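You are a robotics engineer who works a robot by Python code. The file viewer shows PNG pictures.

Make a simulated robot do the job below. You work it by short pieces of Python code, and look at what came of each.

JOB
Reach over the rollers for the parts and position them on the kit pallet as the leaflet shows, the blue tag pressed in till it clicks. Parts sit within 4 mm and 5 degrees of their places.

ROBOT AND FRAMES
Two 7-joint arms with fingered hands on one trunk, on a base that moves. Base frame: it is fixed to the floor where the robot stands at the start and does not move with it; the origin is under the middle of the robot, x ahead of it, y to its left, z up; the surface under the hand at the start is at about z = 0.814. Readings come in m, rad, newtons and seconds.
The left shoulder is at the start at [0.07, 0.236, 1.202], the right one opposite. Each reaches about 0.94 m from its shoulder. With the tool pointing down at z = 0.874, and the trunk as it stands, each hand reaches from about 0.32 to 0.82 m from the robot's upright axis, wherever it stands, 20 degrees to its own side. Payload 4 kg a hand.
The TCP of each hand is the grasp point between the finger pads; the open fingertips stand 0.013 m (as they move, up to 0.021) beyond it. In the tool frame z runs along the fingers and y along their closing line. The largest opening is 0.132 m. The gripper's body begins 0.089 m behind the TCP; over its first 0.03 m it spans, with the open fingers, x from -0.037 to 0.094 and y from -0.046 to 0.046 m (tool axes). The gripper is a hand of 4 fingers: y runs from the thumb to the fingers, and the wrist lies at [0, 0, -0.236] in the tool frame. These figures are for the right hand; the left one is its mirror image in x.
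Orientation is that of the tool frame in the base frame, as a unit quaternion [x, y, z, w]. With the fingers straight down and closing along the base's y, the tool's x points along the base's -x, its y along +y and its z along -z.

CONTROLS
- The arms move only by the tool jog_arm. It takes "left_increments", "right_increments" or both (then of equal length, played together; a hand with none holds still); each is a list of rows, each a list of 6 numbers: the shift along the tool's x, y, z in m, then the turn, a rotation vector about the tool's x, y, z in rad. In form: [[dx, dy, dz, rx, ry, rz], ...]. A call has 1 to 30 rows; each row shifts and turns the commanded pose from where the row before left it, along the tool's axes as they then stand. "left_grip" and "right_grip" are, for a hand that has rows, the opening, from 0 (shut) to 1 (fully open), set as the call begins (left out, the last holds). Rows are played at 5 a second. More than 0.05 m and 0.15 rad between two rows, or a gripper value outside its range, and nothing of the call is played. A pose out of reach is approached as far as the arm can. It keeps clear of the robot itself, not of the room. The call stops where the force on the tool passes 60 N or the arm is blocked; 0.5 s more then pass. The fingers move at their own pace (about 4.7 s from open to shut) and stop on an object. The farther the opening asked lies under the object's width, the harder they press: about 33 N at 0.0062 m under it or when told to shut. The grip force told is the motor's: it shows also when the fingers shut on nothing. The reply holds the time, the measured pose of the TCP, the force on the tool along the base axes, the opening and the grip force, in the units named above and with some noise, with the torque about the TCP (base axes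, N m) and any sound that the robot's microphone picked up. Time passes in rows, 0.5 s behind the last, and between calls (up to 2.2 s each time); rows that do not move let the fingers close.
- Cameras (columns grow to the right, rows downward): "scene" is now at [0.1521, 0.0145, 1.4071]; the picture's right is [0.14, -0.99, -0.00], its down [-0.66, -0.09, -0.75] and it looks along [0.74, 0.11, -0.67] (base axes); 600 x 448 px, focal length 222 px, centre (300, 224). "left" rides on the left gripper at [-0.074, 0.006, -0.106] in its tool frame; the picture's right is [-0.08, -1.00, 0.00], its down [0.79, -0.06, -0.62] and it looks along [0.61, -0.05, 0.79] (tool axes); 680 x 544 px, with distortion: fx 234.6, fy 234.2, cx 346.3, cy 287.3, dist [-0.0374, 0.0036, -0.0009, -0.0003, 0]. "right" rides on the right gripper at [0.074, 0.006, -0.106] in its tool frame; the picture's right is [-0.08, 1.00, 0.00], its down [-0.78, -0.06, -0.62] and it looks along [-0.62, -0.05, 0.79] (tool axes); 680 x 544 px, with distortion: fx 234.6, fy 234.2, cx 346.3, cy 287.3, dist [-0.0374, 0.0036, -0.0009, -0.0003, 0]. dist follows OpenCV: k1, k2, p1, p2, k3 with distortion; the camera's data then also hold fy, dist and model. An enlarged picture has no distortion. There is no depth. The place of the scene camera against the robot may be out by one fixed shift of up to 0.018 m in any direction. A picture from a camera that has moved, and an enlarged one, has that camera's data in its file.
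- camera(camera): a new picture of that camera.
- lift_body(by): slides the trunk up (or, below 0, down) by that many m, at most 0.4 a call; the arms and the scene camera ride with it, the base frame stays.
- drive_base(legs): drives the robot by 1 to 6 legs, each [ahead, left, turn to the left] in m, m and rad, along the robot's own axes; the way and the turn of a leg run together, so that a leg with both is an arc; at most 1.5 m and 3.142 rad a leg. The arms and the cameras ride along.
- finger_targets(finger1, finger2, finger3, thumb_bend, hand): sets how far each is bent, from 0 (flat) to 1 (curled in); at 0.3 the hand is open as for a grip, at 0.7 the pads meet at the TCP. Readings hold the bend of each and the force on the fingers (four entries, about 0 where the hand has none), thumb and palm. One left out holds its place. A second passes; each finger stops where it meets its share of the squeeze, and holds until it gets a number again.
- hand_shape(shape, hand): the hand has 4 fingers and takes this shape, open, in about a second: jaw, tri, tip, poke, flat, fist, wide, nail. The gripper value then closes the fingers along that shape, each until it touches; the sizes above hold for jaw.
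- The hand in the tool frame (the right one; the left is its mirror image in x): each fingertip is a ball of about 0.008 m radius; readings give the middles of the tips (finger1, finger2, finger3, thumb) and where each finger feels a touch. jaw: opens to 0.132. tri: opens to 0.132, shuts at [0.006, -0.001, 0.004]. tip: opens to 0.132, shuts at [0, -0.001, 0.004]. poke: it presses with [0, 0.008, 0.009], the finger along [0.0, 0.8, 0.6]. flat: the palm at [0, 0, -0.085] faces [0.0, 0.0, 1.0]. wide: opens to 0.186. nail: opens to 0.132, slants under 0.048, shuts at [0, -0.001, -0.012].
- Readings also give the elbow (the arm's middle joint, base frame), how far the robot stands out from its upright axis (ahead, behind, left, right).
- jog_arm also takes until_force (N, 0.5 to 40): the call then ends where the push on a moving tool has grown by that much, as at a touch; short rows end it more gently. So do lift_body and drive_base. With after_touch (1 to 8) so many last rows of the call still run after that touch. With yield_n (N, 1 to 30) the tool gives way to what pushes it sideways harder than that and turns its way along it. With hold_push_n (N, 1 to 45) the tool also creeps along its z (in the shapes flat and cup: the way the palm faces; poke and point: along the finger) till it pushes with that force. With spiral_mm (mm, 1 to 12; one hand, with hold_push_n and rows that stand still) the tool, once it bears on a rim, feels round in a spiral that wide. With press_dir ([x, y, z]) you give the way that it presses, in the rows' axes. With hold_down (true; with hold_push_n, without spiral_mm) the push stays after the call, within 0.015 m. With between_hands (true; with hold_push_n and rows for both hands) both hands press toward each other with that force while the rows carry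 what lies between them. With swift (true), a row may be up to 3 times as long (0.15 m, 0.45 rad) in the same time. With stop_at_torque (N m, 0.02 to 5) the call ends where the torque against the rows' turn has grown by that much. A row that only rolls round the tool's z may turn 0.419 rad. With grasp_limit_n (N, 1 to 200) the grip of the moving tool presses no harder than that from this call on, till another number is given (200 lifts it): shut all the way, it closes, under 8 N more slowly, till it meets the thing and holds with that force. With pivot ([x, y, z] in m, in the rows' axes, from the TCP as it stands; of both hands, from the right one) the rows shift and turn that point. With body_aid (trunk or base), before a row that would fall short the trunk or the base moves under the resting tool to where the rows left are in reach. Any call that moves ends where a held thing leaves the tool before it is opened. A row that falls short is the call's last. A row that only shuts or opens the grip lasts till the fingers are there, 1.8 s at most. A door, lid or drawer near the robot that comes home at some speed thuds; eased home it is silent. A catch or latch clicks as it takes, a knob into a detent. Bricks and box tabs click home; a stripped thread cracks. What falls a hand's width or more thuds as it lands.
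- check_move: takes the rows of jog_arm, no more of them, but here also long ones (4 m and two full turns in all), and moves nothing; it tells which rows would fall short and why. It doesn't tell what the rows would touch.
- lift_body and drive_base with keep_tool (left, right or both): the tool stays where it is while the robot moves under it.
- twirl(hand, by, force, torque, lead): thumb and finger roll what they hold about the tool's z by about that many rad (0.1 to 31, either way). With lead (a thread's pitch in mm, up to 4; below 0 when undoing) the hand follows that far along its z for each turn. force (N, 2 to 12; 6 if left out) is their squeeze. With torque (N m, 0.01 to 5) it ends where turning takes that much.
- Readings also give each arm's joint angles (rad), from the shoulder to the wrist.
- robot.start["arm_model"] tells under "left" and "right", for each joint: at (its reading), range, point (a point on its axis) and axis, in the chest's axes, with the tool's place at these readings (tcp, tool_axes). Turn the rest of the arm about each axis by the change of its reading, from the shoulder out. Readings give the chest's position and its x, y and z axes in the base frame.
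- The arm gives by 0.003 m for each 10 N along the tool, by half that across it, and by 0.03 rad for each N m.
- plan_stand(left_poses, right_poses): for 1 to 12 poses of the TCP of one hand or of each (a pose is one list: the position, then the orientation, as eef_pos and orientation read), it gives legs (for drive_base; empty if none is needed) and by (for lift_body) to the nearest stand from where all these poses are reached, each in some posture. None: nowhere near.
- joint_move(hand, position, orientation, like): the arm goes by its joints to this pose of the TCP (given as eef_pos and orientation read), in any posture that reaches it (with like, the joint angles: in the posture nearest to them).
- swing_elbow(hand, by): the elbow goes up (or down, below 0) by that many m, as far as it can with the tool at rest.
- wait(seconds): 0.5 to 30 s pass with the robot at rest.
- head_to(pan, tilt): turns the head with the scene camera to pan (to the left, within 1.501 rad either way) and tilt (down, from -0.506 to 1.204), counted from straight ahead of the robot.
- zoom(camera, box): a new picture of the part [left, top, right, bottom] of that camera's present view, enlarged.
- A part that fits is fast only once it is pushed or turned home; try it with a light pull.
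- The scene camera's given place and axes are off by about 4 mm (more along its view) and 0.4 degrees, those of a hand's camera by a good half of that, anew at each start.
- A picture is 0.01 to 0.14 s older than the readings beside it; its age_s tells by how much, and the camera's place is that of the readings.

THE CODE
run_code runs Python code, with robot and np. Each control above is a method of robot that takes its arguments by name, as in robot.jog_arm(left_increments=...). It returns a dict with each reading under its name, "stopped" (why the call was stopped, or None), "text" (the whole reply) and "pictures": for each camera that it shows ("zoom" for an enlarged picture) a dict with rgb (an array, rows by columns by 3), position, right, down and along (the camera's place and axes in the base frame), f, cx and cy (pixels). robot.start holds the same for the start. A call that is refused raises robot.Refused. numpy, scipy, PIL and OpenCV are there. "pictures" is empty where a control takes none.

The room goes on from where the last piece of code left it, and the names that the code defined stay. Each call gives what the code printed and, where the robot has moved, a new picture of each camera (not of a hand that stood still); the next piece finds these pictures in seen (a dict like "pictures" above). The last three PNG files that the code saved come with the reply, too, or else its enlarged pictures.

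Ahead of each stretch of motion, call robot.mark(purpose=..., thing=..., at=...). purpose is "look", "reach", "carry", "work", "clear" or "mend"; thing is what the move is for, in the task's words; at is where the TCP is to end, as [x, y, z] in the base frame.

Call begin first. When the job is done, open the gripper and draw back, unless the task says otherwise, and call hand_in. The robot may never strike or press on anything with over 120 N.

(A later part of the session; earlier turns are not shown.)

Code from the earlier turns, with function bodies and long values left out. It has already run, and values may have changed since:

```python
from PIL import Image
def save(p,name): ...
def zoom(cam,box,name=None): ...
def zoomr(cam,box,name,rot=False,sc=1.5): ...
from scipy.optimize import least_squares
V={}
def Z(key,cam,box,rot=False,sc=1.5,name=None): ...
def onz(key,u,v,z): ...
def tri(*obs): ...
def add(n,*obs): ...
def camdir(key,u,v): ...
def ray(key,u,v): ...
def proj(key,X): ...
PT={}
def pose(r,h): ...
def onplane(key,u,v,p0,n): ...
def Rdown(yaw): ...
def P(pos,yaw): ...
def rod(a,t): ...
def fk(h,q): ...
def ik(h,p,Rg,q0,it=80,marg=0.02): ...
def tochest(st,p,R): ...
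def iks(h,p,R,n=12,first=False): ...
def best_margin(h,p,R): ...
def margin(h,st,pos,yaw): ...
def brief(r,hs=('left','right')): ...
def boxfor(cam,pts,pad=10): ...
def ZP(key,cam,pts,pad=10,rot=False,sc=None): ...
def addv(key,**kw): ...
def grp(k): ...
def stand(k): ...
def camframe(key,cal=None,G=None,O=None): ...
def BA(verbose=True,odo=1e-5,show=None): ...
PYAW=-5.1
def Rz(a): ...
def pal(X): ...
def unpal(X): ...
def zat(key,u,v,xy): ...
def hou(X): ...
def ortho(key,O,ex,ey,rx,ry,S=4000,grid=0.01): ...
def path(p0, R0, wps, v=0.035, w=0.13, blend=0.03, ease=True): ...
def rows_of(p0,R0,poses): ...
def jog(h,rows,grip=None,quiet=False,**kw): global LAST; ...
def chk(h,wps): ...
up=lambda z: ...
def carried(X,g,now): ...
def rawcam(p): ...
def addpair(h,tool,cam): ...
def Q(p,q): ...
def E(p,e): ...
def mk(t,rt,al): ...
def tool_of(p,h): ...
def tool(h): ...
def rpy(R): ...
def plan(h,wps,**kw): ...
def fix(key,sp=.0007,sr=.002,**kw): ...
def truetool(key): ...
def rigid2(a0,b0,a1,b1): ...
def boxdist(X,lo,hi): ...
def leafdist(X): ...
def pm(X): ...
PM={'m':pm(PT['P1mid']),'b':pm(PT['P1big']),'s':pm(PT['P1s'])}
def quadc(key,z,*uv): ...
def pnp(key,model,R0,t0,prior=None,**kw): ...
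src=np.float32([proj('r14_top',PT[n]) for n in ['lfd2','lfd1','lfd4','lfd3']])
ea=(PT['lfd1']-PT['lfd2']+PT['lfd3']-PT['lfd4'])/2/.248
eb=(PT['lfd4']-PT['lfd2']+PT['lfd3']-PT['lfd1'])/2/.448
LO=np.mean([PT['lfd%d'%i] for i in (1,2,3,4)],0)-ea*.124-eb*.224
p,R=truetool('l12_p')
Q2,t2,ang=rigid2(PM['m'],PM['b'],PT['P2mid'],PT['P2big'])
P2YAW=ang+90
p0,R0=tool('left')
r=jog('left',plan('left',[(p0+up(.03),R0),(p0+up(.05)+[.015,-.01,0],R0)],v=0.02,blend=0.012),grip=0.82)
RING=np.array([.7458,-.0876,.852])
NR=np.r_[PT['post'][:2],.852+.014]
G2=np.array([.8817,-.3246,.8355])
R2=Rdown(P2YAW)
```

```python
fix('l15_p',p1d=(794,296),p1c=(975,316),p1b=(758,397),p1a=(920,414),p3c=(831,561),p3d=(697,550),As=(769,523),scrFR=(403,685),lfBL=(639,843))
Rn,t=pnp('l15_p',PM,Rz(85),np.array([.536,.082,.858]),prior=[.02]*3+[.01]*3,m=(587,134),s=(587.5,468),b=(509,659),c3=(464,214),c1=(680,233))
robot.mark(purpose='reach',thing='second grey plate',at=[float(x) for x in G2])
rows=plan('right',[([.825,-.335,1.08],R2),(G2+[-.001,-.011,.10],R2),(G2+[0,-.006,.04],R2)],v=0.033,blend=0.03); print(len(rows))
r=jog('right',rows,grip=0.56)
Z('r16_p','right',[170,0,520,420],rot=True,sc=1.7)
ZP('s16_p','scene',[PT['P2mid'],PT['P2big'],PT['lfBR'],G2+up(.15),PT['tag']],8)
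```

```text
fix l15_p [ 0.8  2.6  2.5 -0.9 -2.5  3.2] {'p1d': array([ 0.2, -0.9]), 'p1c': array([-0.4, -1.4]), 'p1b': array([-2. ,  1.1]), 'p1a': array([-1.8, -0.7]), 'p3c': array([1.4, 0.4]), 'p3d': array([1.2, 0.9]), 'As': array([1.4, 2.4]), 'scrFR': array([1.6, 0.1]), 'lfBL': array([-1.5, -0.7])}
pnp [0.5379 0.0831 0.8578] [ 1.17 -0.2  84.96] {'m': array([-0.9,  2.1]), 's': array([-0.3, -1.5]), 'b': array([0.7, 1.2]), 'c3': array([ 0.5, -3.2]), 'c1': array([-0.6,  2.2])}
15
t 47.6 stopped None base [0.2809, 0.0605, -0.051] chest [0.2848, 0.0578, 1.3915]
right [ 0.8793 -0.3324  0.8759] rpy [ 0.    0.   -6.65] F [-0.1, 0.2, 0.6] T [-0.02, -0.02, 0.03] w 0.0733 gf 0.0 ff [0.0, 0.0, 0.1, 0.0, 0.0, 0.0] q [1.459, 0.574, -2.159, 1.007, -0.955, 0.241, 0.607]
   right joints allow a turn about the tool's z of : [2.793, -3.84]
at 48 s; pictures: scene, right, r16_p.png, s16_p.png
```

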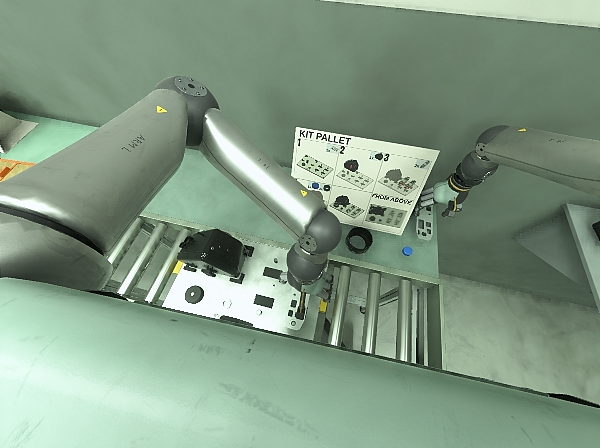

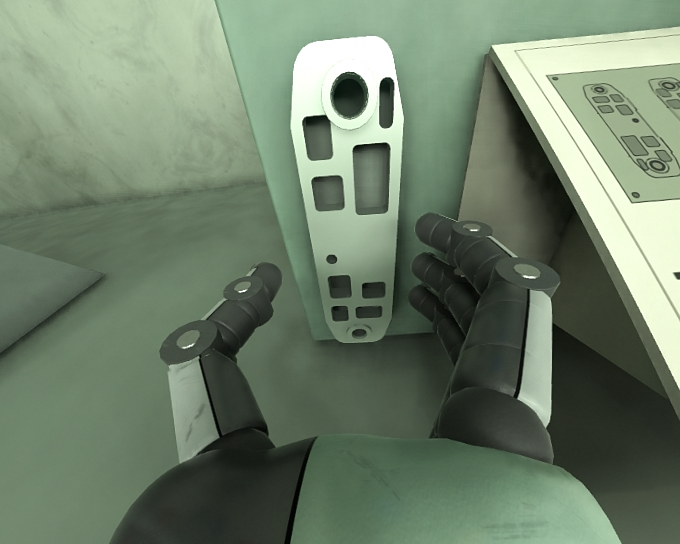

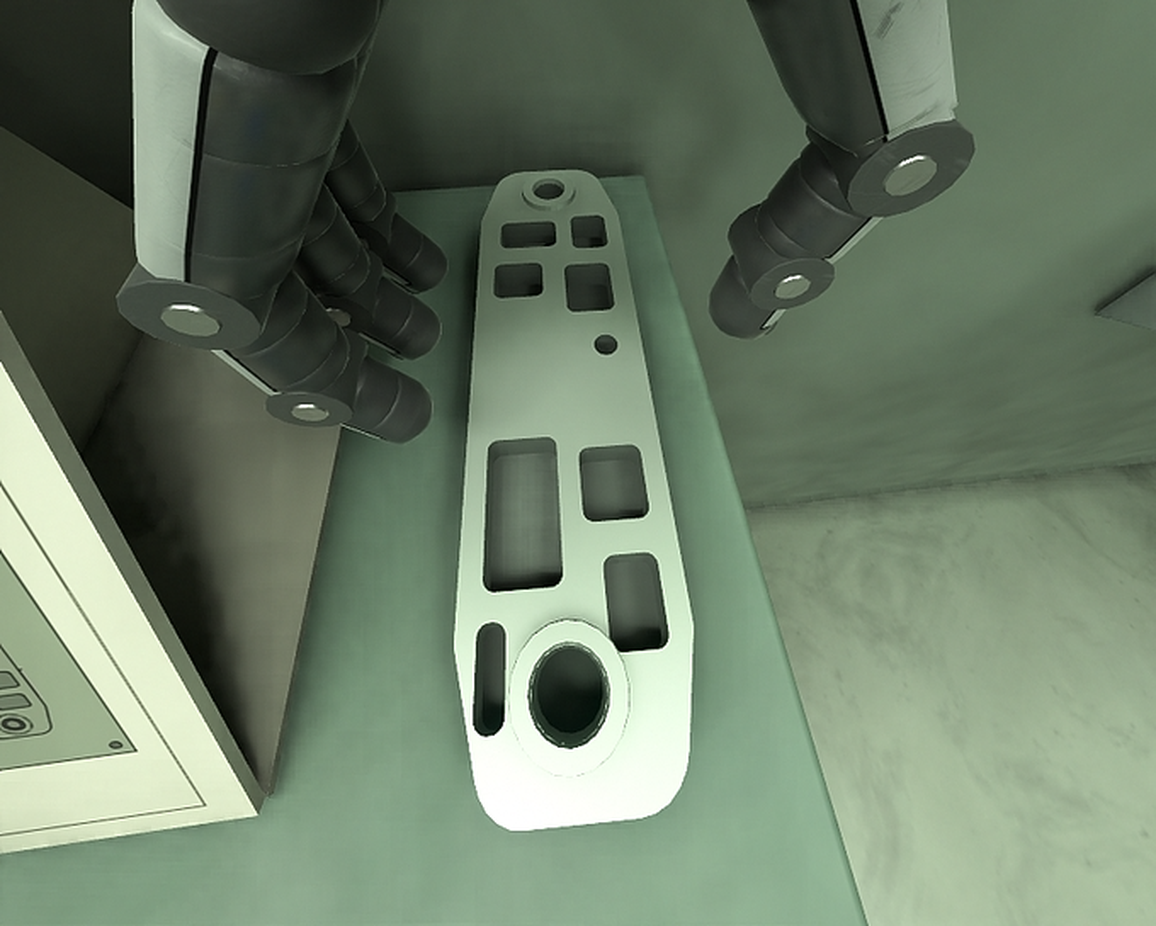

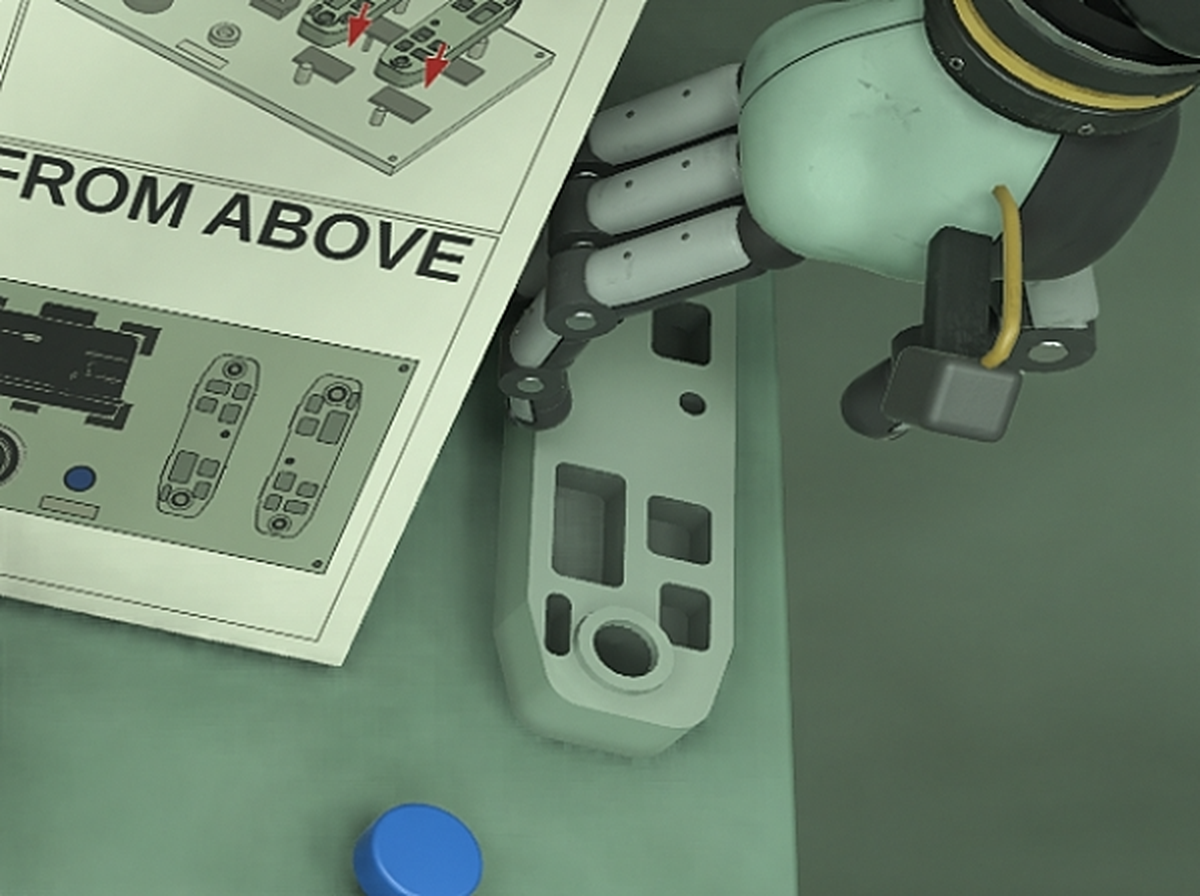

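```python
fix('r16_p',P2mid=(548,189),P2s=(605.5,344.5),P2big=(569,694),lfBR=(257,815),lfd2=(116,744))
p0,R0=truetool('r16_p'); print(p0,rpy(R0),tool('right')[0])
G2=np.array([.8817,-.3246+.001,.836])
ps=path(p0,R0,[(G2+up(.02),R2),(G2,R2)],v=0.012,blend=0.006)
r=jog('right',rows_of(p0,R0,ps))
assert r['stopped'] is None and max(map(abs,r['right_ft_force']))<4
r=jog('right',[[0]*6]*2,grip=0.0)
Z('r17_p','right',[170,0,520,420],rot=True,sc=1.7)
NA=np.array([.5476,.1883,.853])
robot.mark(purpose='carry',thing='second grey plate',at=[float(x) for x in NA])
p0,R0=tool('right')
r=jog('right',plan('right',[(p0+up(.02),R0),(p0+up(.05)+[-.015,-.004,0],R0)],v=0.01,blend=0.008))
Z('r18_p','right',[170,0,520,420],rot=True,sc=1.7)
```

```text
fix r16_p [ 0.2 -0.8 -1.1  0.7  0.8 -1. ] {'P2mid': array([-0.1, -0.3]), 'P2s': array([0.2, 0.1]), 'P2big': array([-1. , -0.1]), 'lfBR': array([1. , 0.6]), 'lfd2': array([-1. ,  1.5])}
[ 0.8801 -0.3305  0.8762] [-0.12  0.08 -6.64] [ 0.8814 -0.331   0.8759]
t 48.8 stopped None base [0.2809, 0.0605, -0.051] chest [0.285, 0.0579, 1.3915]
right [ 0.8807 -0.326   0.8363] rpy [ 0.13 -0.22 -7.11] F [0.4, 0.3, 0.9] T [0.0, -0.02, 0.01] w 0.0733 gf 0.0 ff [0.0, 0.0, 0.1, 0.0, 0.0, 0.0] q [1.363, 0.508, -2.155, 0.883, -0.897, 0.258, 0.597]
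   right joints allow a turn about the tool's z of : [6.283, -3.84]
t 50.6 stopped None base [0.2809, 0.0605, -0.051] chest [0.285, 0.0575, 1.3915]
right [ 0.8823 -0.326   0.8358] rpy [ 0.25 -0.33 -7.11] F [0.1, -1.2, 0.1] T [0.06, -0.03, 0.04] w 0.05 gf 33.0 ff [10.5, 10.4, 10.5, 0.0, 32.3, 0.1] q [1.363, 0.511, -2.155, 0.885, -0.895, 0.257, 0.597]
   left_mean force : [0.16, 0.32, 0.09]
   right_mean force : [-0.21, 0.07, 0.03]
   right_touch : [[0.0231, 0.0273, 0.005], [0.0, 0.0273, 0.0055], [-0.0229, 0.0271, 0.0043], [-0.0004, -0.029, 0.0027]]
   right joints allow a turn about the tool's z of : [6.283, -3.84]
t 52.5 stopped None base [0.2809, 0.0605, -0.051] chest [0.2869, 0.0583, 1.3914]
right [ 0.8657 -0.3284  0.8859] rpy [ 0.14 -0.34 -7.11] F [-0.5, 0.7, -3.5] T [0.0, -0.02, -0.01] w 0.05 gf 33.4 ff [10.9, 10.8, 11.0, 0.1, 32.5, 0.0] q [1.496, 0.632, -2.157, 1.127, -0.956, 0.195, 0.653]
   right_touch : [[0.0234, 0.0268, 0.0055], [-0.0001, 0.0266, 0.0055], [-0.023, 0.0275, 0.0049], [0.0003, -0.0295, 0.0037]]
   right joints allow a turn about the tool's z of : [2.618, -3.84]
at 52 s; pictures: scene, right, r17_p.png, r18_p.png
```

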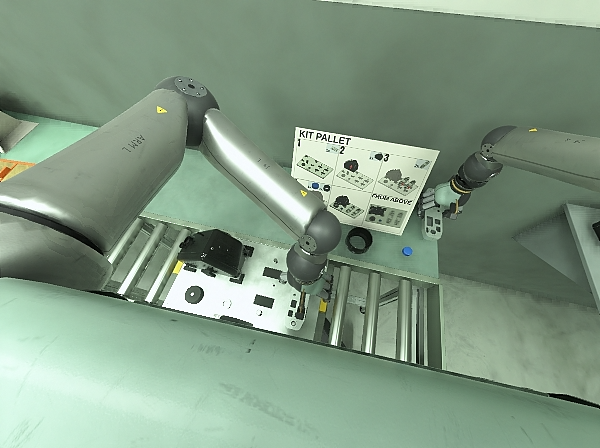

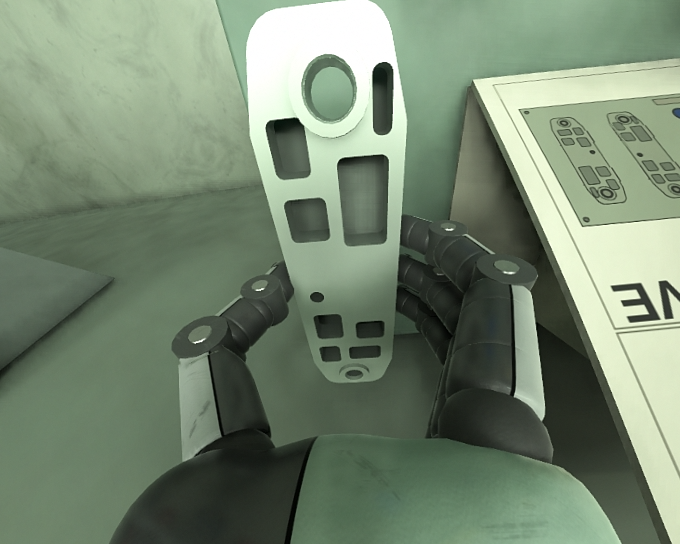

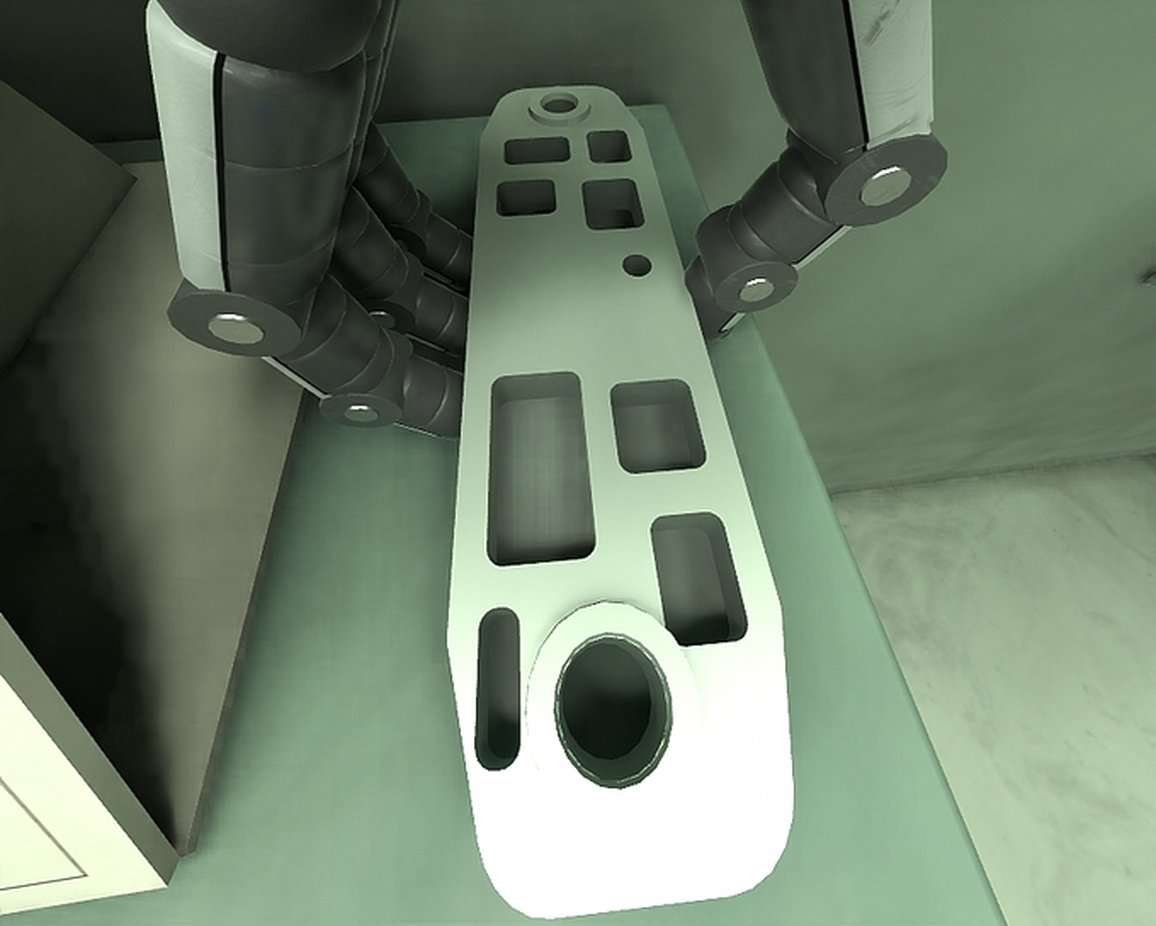

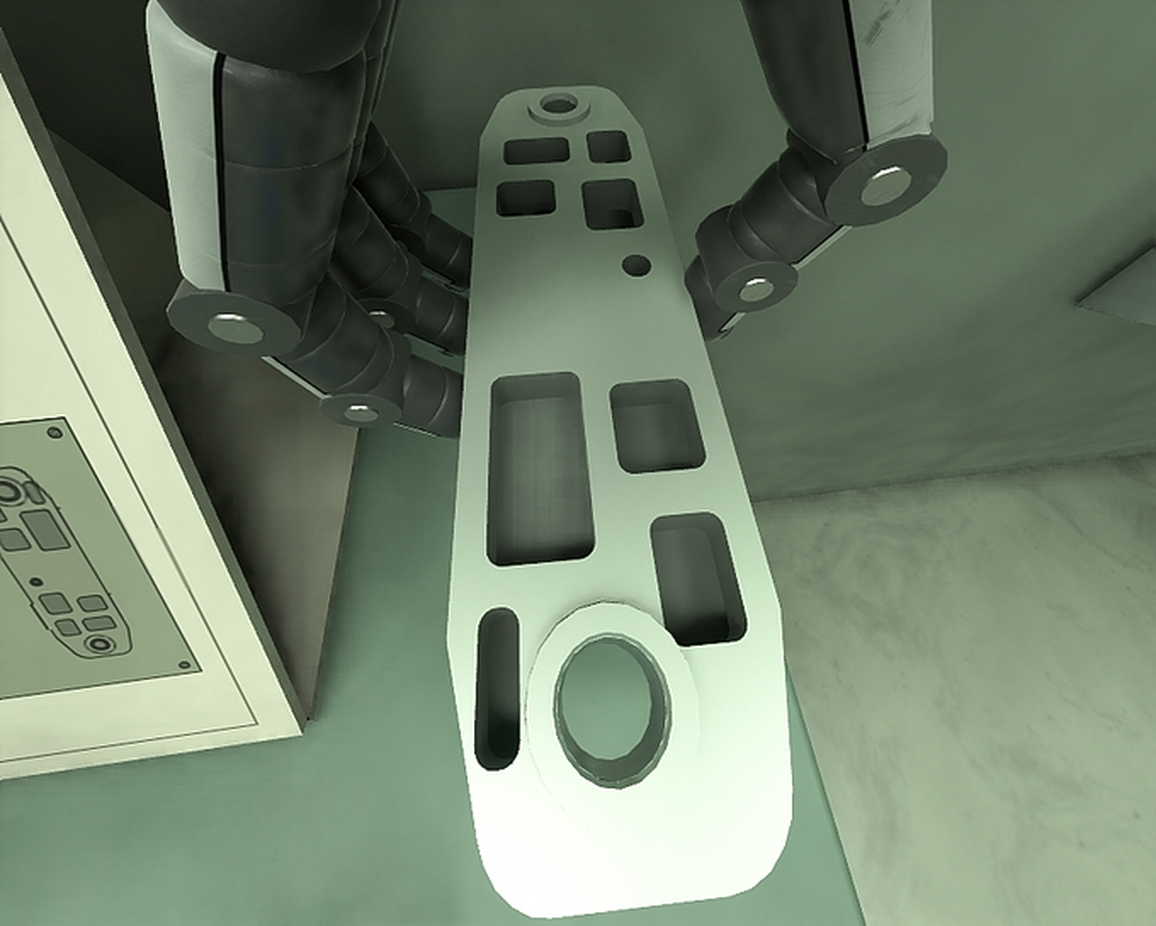

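```python
RING=np.array([.7458,-.0876,.853]); NR=np.r_[PT['post'][:2],.853+.014]
chk('left',[(RING+up(.05),Rdown(189.4)),(RING,Rdown(189.4)),(RING+up(.07),Rdown(189.4)),([.49,.2,.925],Rdown(170)),(NR+up(.035),Rdown(159.4)),(NR,Rdown(159.4))])
chk('left',[([.49,.2,.925],Rdown(170)),(NR+up(.05),Rdown(159.4))])
chk('left',[([.49,.2,.925],Rdown(170)),(NR+up(.04),Rdown(159.4)),(NR+up(.06)+[0,.1,0],Rdown(159.4)),(NR+up(.12)+[0.05,.15,0],Rdown(159.4))])
```

```text
left hand would fall short: row 5 (row 5: joint 4, 5 at its end (1 is at the shoulder); short by 0.199 m and 0.175 rad; another posture of the arm reaches the last pose; with body_aid the robot looks for a place from which the rows are in reach)
left fingertips at the last pose, as now bent (base frame): [[0.443, 0.359, 0.862], [0.464, 0.35, 0.862], [0.486, 0.342, 0.862], [0.509, 0.468, 0.863]]
left hand would fall short: row 2 (row 2: joint 4, 5 at its end (1 is at the shoulder); short by 0.193 m and 0.157 rad; another posture of the arm reaches the last pose; with body_aid the robot looks for a place from which the rows are in reach)
left fingertips at the last pose, as now bent (base frame): [[0.443, 0.359, 0.911], [0.464, 0.35, 0.912], [0.486, 0.342, 0.912], [0.508, 0.468, 0.912]]
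left hand would fall short: row 2 (row 2: joint 4, 5 at its end (1 is at the shoulder); short by 0.188 m and 0.157 rad; another posture of the arm reaches the last pose; with body_aid the robot looks for a place from which the rows are in reach)
left fingertips at the last pose, as now bent (base frame): [[0.493, 0.509, 0.981], [0.514, 0.5, 0.981], [0.535, 0.492, 0.981], [0.558, 0.618, 0.982]]
at 52 s; pictures: scene
```

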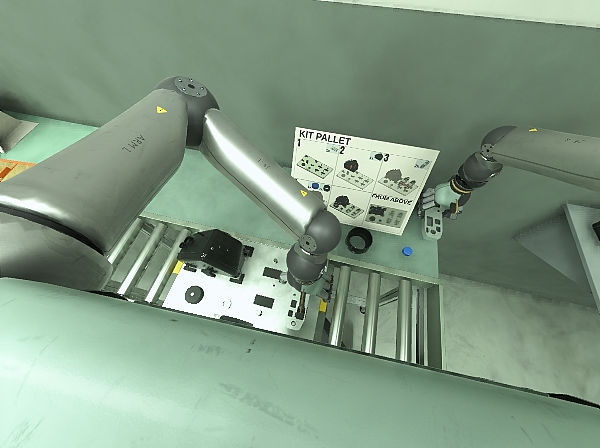

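```python
T=[('right',(.548,.188,.853),-5),('right',(.548,.188,.91),-5),('right',(.7336,-.2551,.84),-5),('right',(.7336,-.2551,.9),-5),('right',(.477,.304,.855),-5),('right',(.477,.304,.90),-5),('left',(.488,.408,.867),160),('left',(.488,.408,.925),160),('left',(.48,.32,.925),160),('left',(.52,.55,1.0),160)]
for st in [(0.17,0.17,-3,0.19),(0.16,0.19,-3,0.19),(0.15,0.2,-3,0.19),(0.15,0.18,0,0.19),(0.15,0.16,5,0.19),(0.14,0.15,8,0.19)]:
    o=[margin(h,st,p,y) for h,p,y in T]
    print(st,[m for m,q in o],None if o[2][1] is None else round(o[2][1][3],2),[None if q is None else round(float(q[6]),2) for m,q in o])
robot.mark(purpose='reach',thing='black ring',at=[float(x) for x in RING])
RR=Rdown(189.4)
r=jog('left',plan('left',[(RING+up(.062)+[-.01,.008,0],RR),(RING+up(.04),RR)],v=0.035,blend=0.025))
Z('l19_r','left',[170,60,540,380],rot=True,sc=1.7)
```

```text
(0.17, 0.17, -3, 0.19) [0.3, 0.3, 0.3, 0.3, 0.1, 0.1, 0.3, 0.2, 0.2, 0.15] 1.02 [1.67, 1.76, 0.59, 0.61, 1.78, 1.88, 0.83, 0.94, 1.3, 0.45]
(0.16, 0.19, -3, 0.19) [0.3, 0.3, 0.3, 0.3, 0.15, 0.15, 0.3, 0.2, 0.2, 0.2] 0.9 [1.62, 1.72, 0.53, 0.55, 1.78, 1.88, 0.9, 1.02, 1.34, 0.53]
(0.15, 0.2, -3, 0.19) [0.3, 0.3, 0.3, 0.3, 0.2, 0.2, 0.3, 0.2, 0.3, 0.2] 0.8 [1.59, 1.68, 0.49, 0.51, 1.73, 1.83, 0.92, 1.04, 1.31, 0.57]
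(0.15, 0.18, 0, 0.19) [0.3, 0.3, 0.3, 0.3, 0.2, 0.2, 0.3, 0.2, 0.3, 0.2] 0.94 [1.64, 1.73, 0.56, 0.57, 1.75, 1.86, 0.85, 0.96, 1.26, 0.5]
(0.15, 0.16, 5, 0.19) [0.3, 0.3, 0.3, 0.3, 0.2, 0.2, 0.3, 0.3, 0.3, 0.3] 1.09 [1.71, 1.8, 0.62, 0.62, 1.86, 1.96, 0.78, 0.88, 1.17, 0.44]
(0.14, 0.15, 8, 0.19) [0.3, 0.3, 0.3, 0.3, 0.2, 0.2, 0.3, 0.3, 0.3, 0.3] 1.12 [1.72, 1.81, 0.64, 0.63, 1.92, 2.0, 0.74, 0.82, 1.09, 0.41]
t 55.4 stopped None base [0.2809, 0.0605, -0.051] chest [0.2864, 0.0586, 1.3898]
left [ 0.747 -0.088  0.894] rpy [   0.23   -0.02 -170.6 ] F [0.5, -0.4, 0.3] T [-0.01, 0.01, 0.01] w 0.1072 gf 0.2 ff [0.0, 0.0, 0.0, 0.1, 0.0, 0.0] q [1.388, -0.225, -1.958, 1.136, -1.18, -0.026, 1.609]
   right_touch : [[0.0234, 0.0272, 0.0046], [0.0006, 0.0272, 0.0045], [-0.0224, 0.027, 0.005], [-0.0006, -0.0289, 0.003]]
   left joints allow a turn about the tool's z of : [4.887, -1.571]
at 55 s; pictures: scene, left, l19_r.png
```

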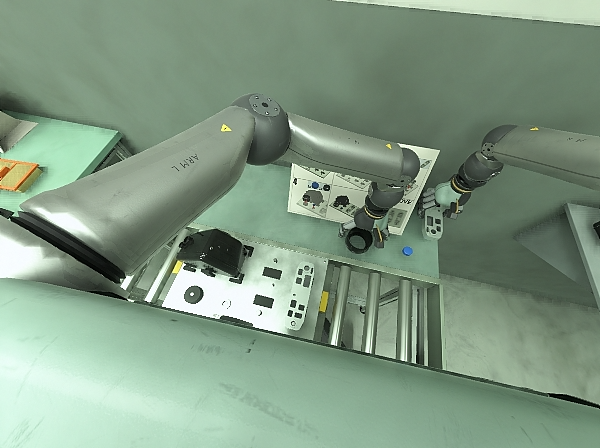

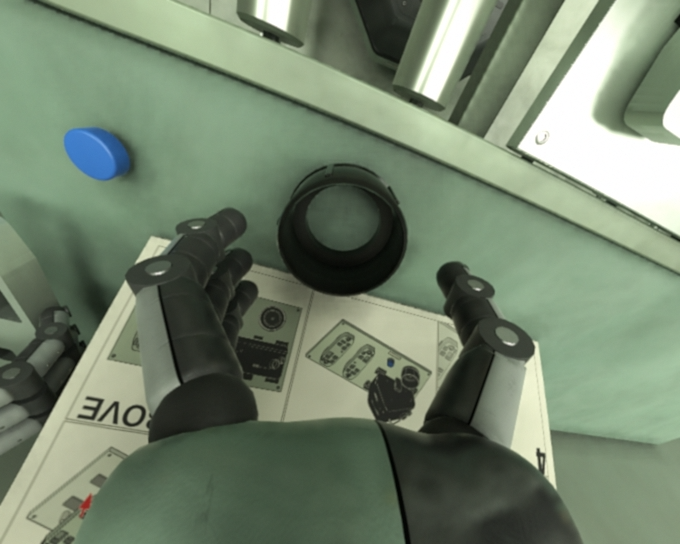

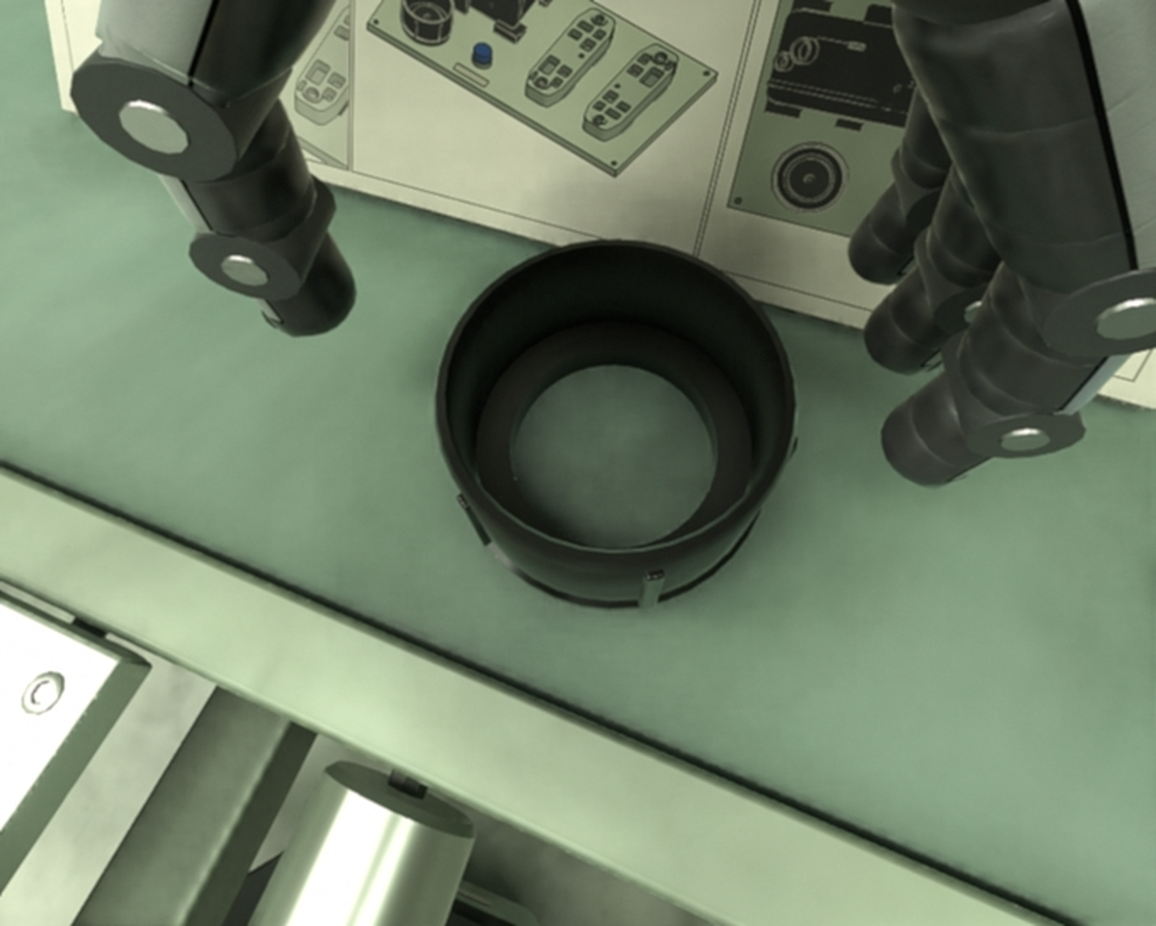

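```python
fix('l19_r',scrFR=(42,693),lfd4=(738,201))
def circ(obs,z0,r0,c0,zfix=None,rfix=None):
    rays=[ray(k,u,v) for k,uvs in obs for u,v in uvs]; O=np.array([o for o,d in rays]); D=np.array([d for o,d in rays])
    def res(x):
        X=O+D*((x[2]-O[:,2])/D[:,2])[:,None]
        return np.r_[(np.linalg.norm(X[:,:2]-x[:2],axis=1)-x[3])/.0003,(x[2]-z0)/(zfix or .05),(x[3]-r0)/(rfix or .05)]
    s=least_squares(res,np.r_[c0[:2],z0,r0],x_scale=.001); print('circle',s.x,'rms mm',round(float(np.std(s.fun[:-2]))*.3,2)); return s.x
cr=circ([('l19_r',[(610,548),(615,248),(447,400),(787,400)]),('s14_ring',[(387,470),(625,232),(932,520),(690,731)])],.865,.04,RING)
ZP('l19_tag','left',[PT['tag']+[dx,dy,dz] for dx in(-.02,.02) for dy in(-.02,.02) for dz in(0,-.022)],3,rot=True,sc=1.2)
p0,R0=truetool('l19_r'); print(p0,rpy(R0))
RING=np.array([cr[0],cr[1],cr[2]-.012]); assert np.linalg.norm(RING-[.7458,-.0876,.853])<.004
r=jog('left',rows_of(p0,R0,path(p0,R0,[(RING,RR)],v=0.015,blend=0.01)))
assert r['stopped'] is None and max(map(abs,r['left_ft_force']))<4
r=jog('left',[[0]*6]*2,grip=0.0,grasp_limit_n=20)
Z('l20_r','left',[170,60,540,380],rot=True,sc=1.7)
```

```text
fix l19_r [ 1.1  1.2  0.8 -1.3  0.6  3.4] {'scrFR': array([-0.3, -2.5]), 'lfd4': array([-0.1,  0.7])}
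circle [ 0.745  -0.0891  0.8665  0.0393] rms mm 0.33
[ 0.748  -0.0851  0.8938] [  -0.05    0.18 -170.59]
t 56.6 stopped None base [0.2809, 0.0605, -0.051] chest [0.2863, 0.0584, 1.3898]
left [ 0.7441 -0.091   0.8558] rpy [   0.11   -0.01 -170.6 ] F [0.0, -0.6, -0.1] T [0.02, -0.02, 0.0] w 0.1072 gf 0.1 ff [0.0, 0.0, 0.1, 0.1, 0.1, 0.0] q [1.311, -0.272, -2.007, 1.018, -1.127, -0.033, 1.553]
   right_touch : [[0.0228, 0.0267, 0.0049], [-0.0007, 0.0274, 0.0042], [-0.0235, 0.0273, 0.0054], [-0.0003, -0.0293, 0.003]]
   left joints allow a turn about the tool's z of : [4.887, -2.094]
t 59.2 stopped None base [0.2809, 0.0605, -0.051] chest [0.2864, 0.0583, 1.3898]
left [ 0.744  -0.0912  0.8558] rpy [   0.23   -0.02 -170.6 ] F [0.1, 1.0, -0.7] T [0.01, -0.04, -0.03] w 0.0715 gf 19.8 ff [6.6, 7.0, 6.6, 0.0, 20.4, 0.0] q [1.311, -0.271, -2.007, 1.019, -1.127, -0.033, 1.553]
   left_mean force : [0.13, -0.09, -0.05]
   left_touch : [[-0.0199, 0.0351, 0.0046], [0.0002, 0.0398, 0.0045], [0.0202, 0.0357, 0.0049], [0.0002, -0.0431, 0.0026]]
   right_mean force : [0.04, -0.1, -4.32]
   right_touch : [[0.0235, 0.0263, 0.0046], [0.0008, 0.0272, 0.0052], [-0.023, 0.0267, 0.0054], [0.0002, -0.0289, 0.0023]]
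   left joints allow a turn about the tool's z of : [4.887, -2.094]
at 59 s; pictures: scene, left, l19_tag.png, l20_r.png
```

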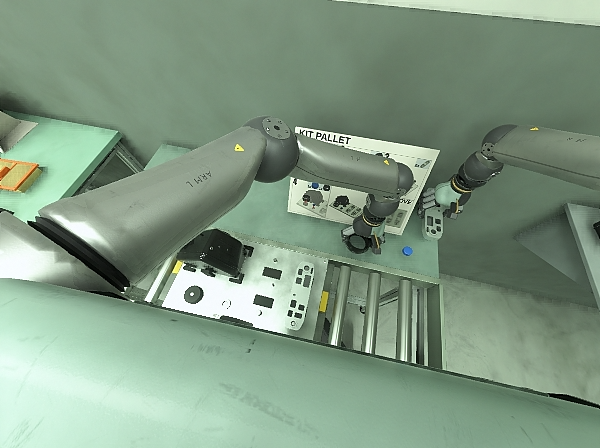

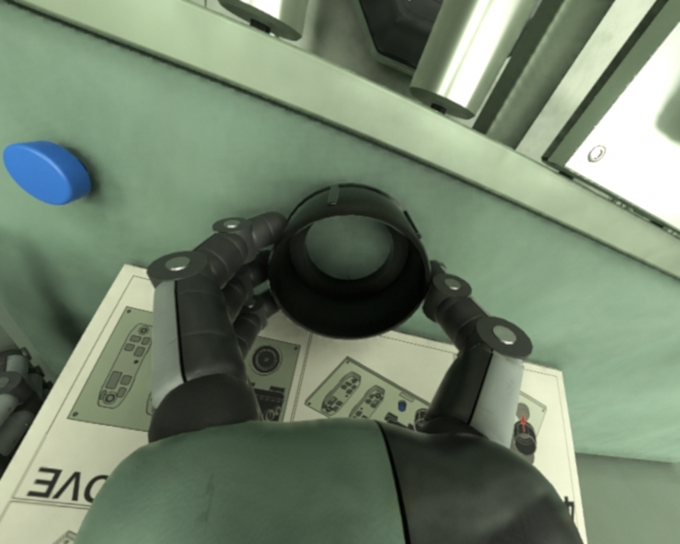

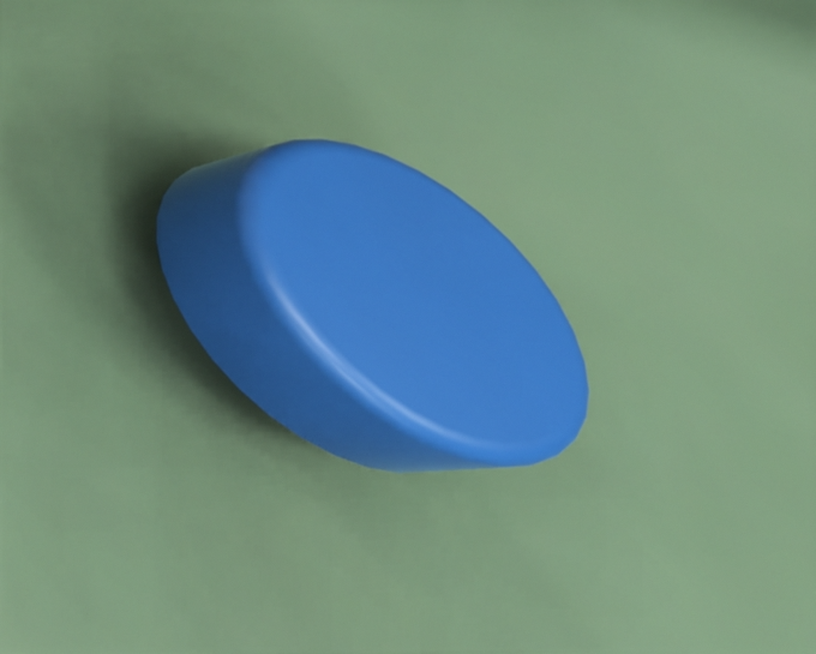

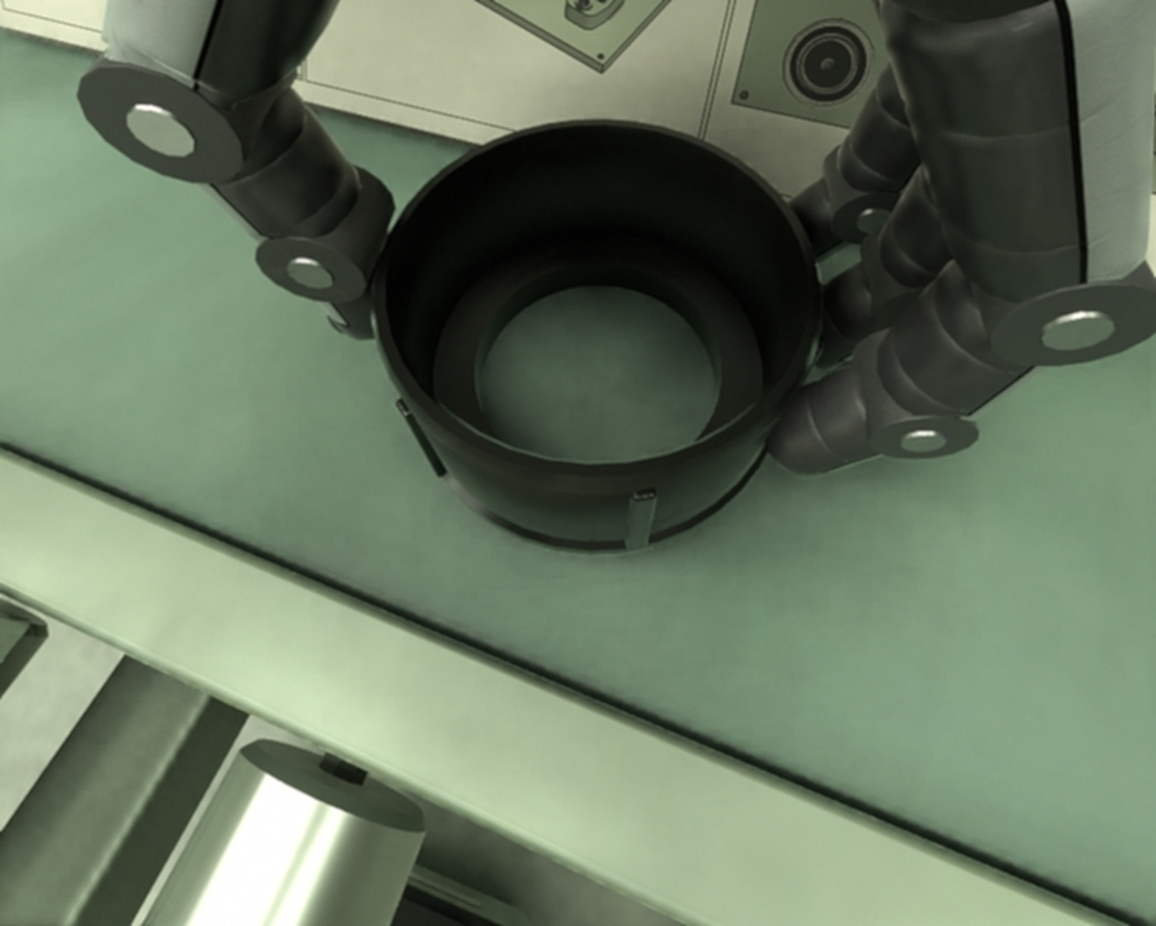

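```python
fix('l20_r',lfd4=(744,95))
GR=tool('left')
robot.mark(purpose='carry',thing='second grey plate (right hand) and black ring (left hand)',at=[float(x) for x in NA])
pl,Rl=GR; pr,Rr=tool('right')
rl=plan('left',[(pl+up(.04),Rl),(np.array([.66,-.02,pl[2]+.07]),Rdown(178))],v=0.017,blend=0.015)
rr=plan('right',[(np.array([.70,-.32,.905]),Rdown(PYAW-3))],v=0.017,blend=0.015)
n=max(len(rl),len(rr)); print(len(rl),len(rr)); rl+=[[0]*6]*(n-len(rl)); rr+=[[0]*6]*(n-len(rr))
LAST=r=robot.jog_arm(left_increments=rl,right_increments=rr); brief(r)
assert r['stopped'] is None and r['left_gripper_width']>.06 and r['right_gripper_width']>.045
LAST=r=robot.drive_base(legs=[[-0.133,0.116,0.051]]); brief(r)
Z('l21_r','left',[170,60,540,380],rot=True,sc=1.7)
Z('r21_p','right',[170,0,520,420],rot=True,sc=1.7)
```

```text
fix l20_r [ 0.7  1.2 -0.2 -1.9  1.  -0.7] {'lfd4': array([-0.5, -0.9])}
11 12
t 62.0 stopped None base [0.2809, 0.0605, -0.051] chest [0.2861, 0.058, 1.3913]
left [ 0.6608 -0.0211  0.9247] rpy [  0.     0.   178.28] F [-0.7, 0.2, -1.4] T [-0.04, 0.0, -0.04] w 0.0715 gf 19.8 ff [6.6, 7.0, 6.8, 0.0, 20.5, 0.1] q [1.456, -0.012, -1.941, 1.707, -1.22, -0.168, 1.733]
right [ 0.6986 -0.3197  0.904 ] rpy [ 0.11  0.01 -8.26] F [0.2, -0.4, -4.0] T [-0.02, -0.01, 0.03] w 0.05 gf 32.7 ff [10.8, 10.8, 10.7, 0.0, 32.3, 0.0] q [1.543, 1.059, -2.115, 1.859, -1.023, -0.169, 0.848]
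   left_touch : [[-0.0201, 0.0347, 0.0049], [-0.0002, 0.0403, 0.0053], [0.02, 0.0354, 0.0047], [0.0001, -0.0437, 0.0029]]
   right_touch : [[0.0231, 0.0268, 0.005], [0.0003, 0.0269, 0.0056], [-0.0222, 0.0267, 0.0047], [0.0005, -0.0289, 0.0028]]
   left joints allow a turn about the tool's z of : [4.014, -1.396]
   right joints allow a turn about the tool's z of : [2.094, -3.84]
t 64.1 stopped None base [0.1469, 0.1778, 0.009] chest [0.1559, 0.179, 1.3916]
left [0.5334 0.1226 0.9251] rpy [   0.      0.11 -178.51] F [-0.3, -0.6, -0.6] T [-0.01, -0.01, 0.01] w 0.0715 gf 20.3 ff [6.7, 7.0, 6.6, 0.0, 20.5, 0.0] q [1.454, -0.014, -1.941, 1.707, -1.22, -0.168, 1.733]
right [ 0.5903 -0.1747  0.9049] rpy [ 0.11  0.   -4.93] F [0.4, -0.2, -5.0] T [0.0, -0.06, 0.0] w 0.05 gf 32.8 ff [10.7, 10.8, 10.8, 0.1, 32.3, 0.0] q [1.543, 1.059, -2.115, 1.857, -1.023, -0.168, 0.846]
   left_touch : [[-0.0199, 0.035, 0.0046], [0.0001, 0.0404, 0.0054], [0.02, 0.0349, 0.0053], [0.0, -0.043, 0.0025]]
   right_touch : [[0.0234, 0.0265, 0.0044], [0.0002, 0.0273, 0.0045], [-0.0229, 0.0272, 0.0045], [-0.0006, -0.0287, 0.0026]]
at 64 s; pictures: scene, right, left, l21_r.png, r21_p.png
```

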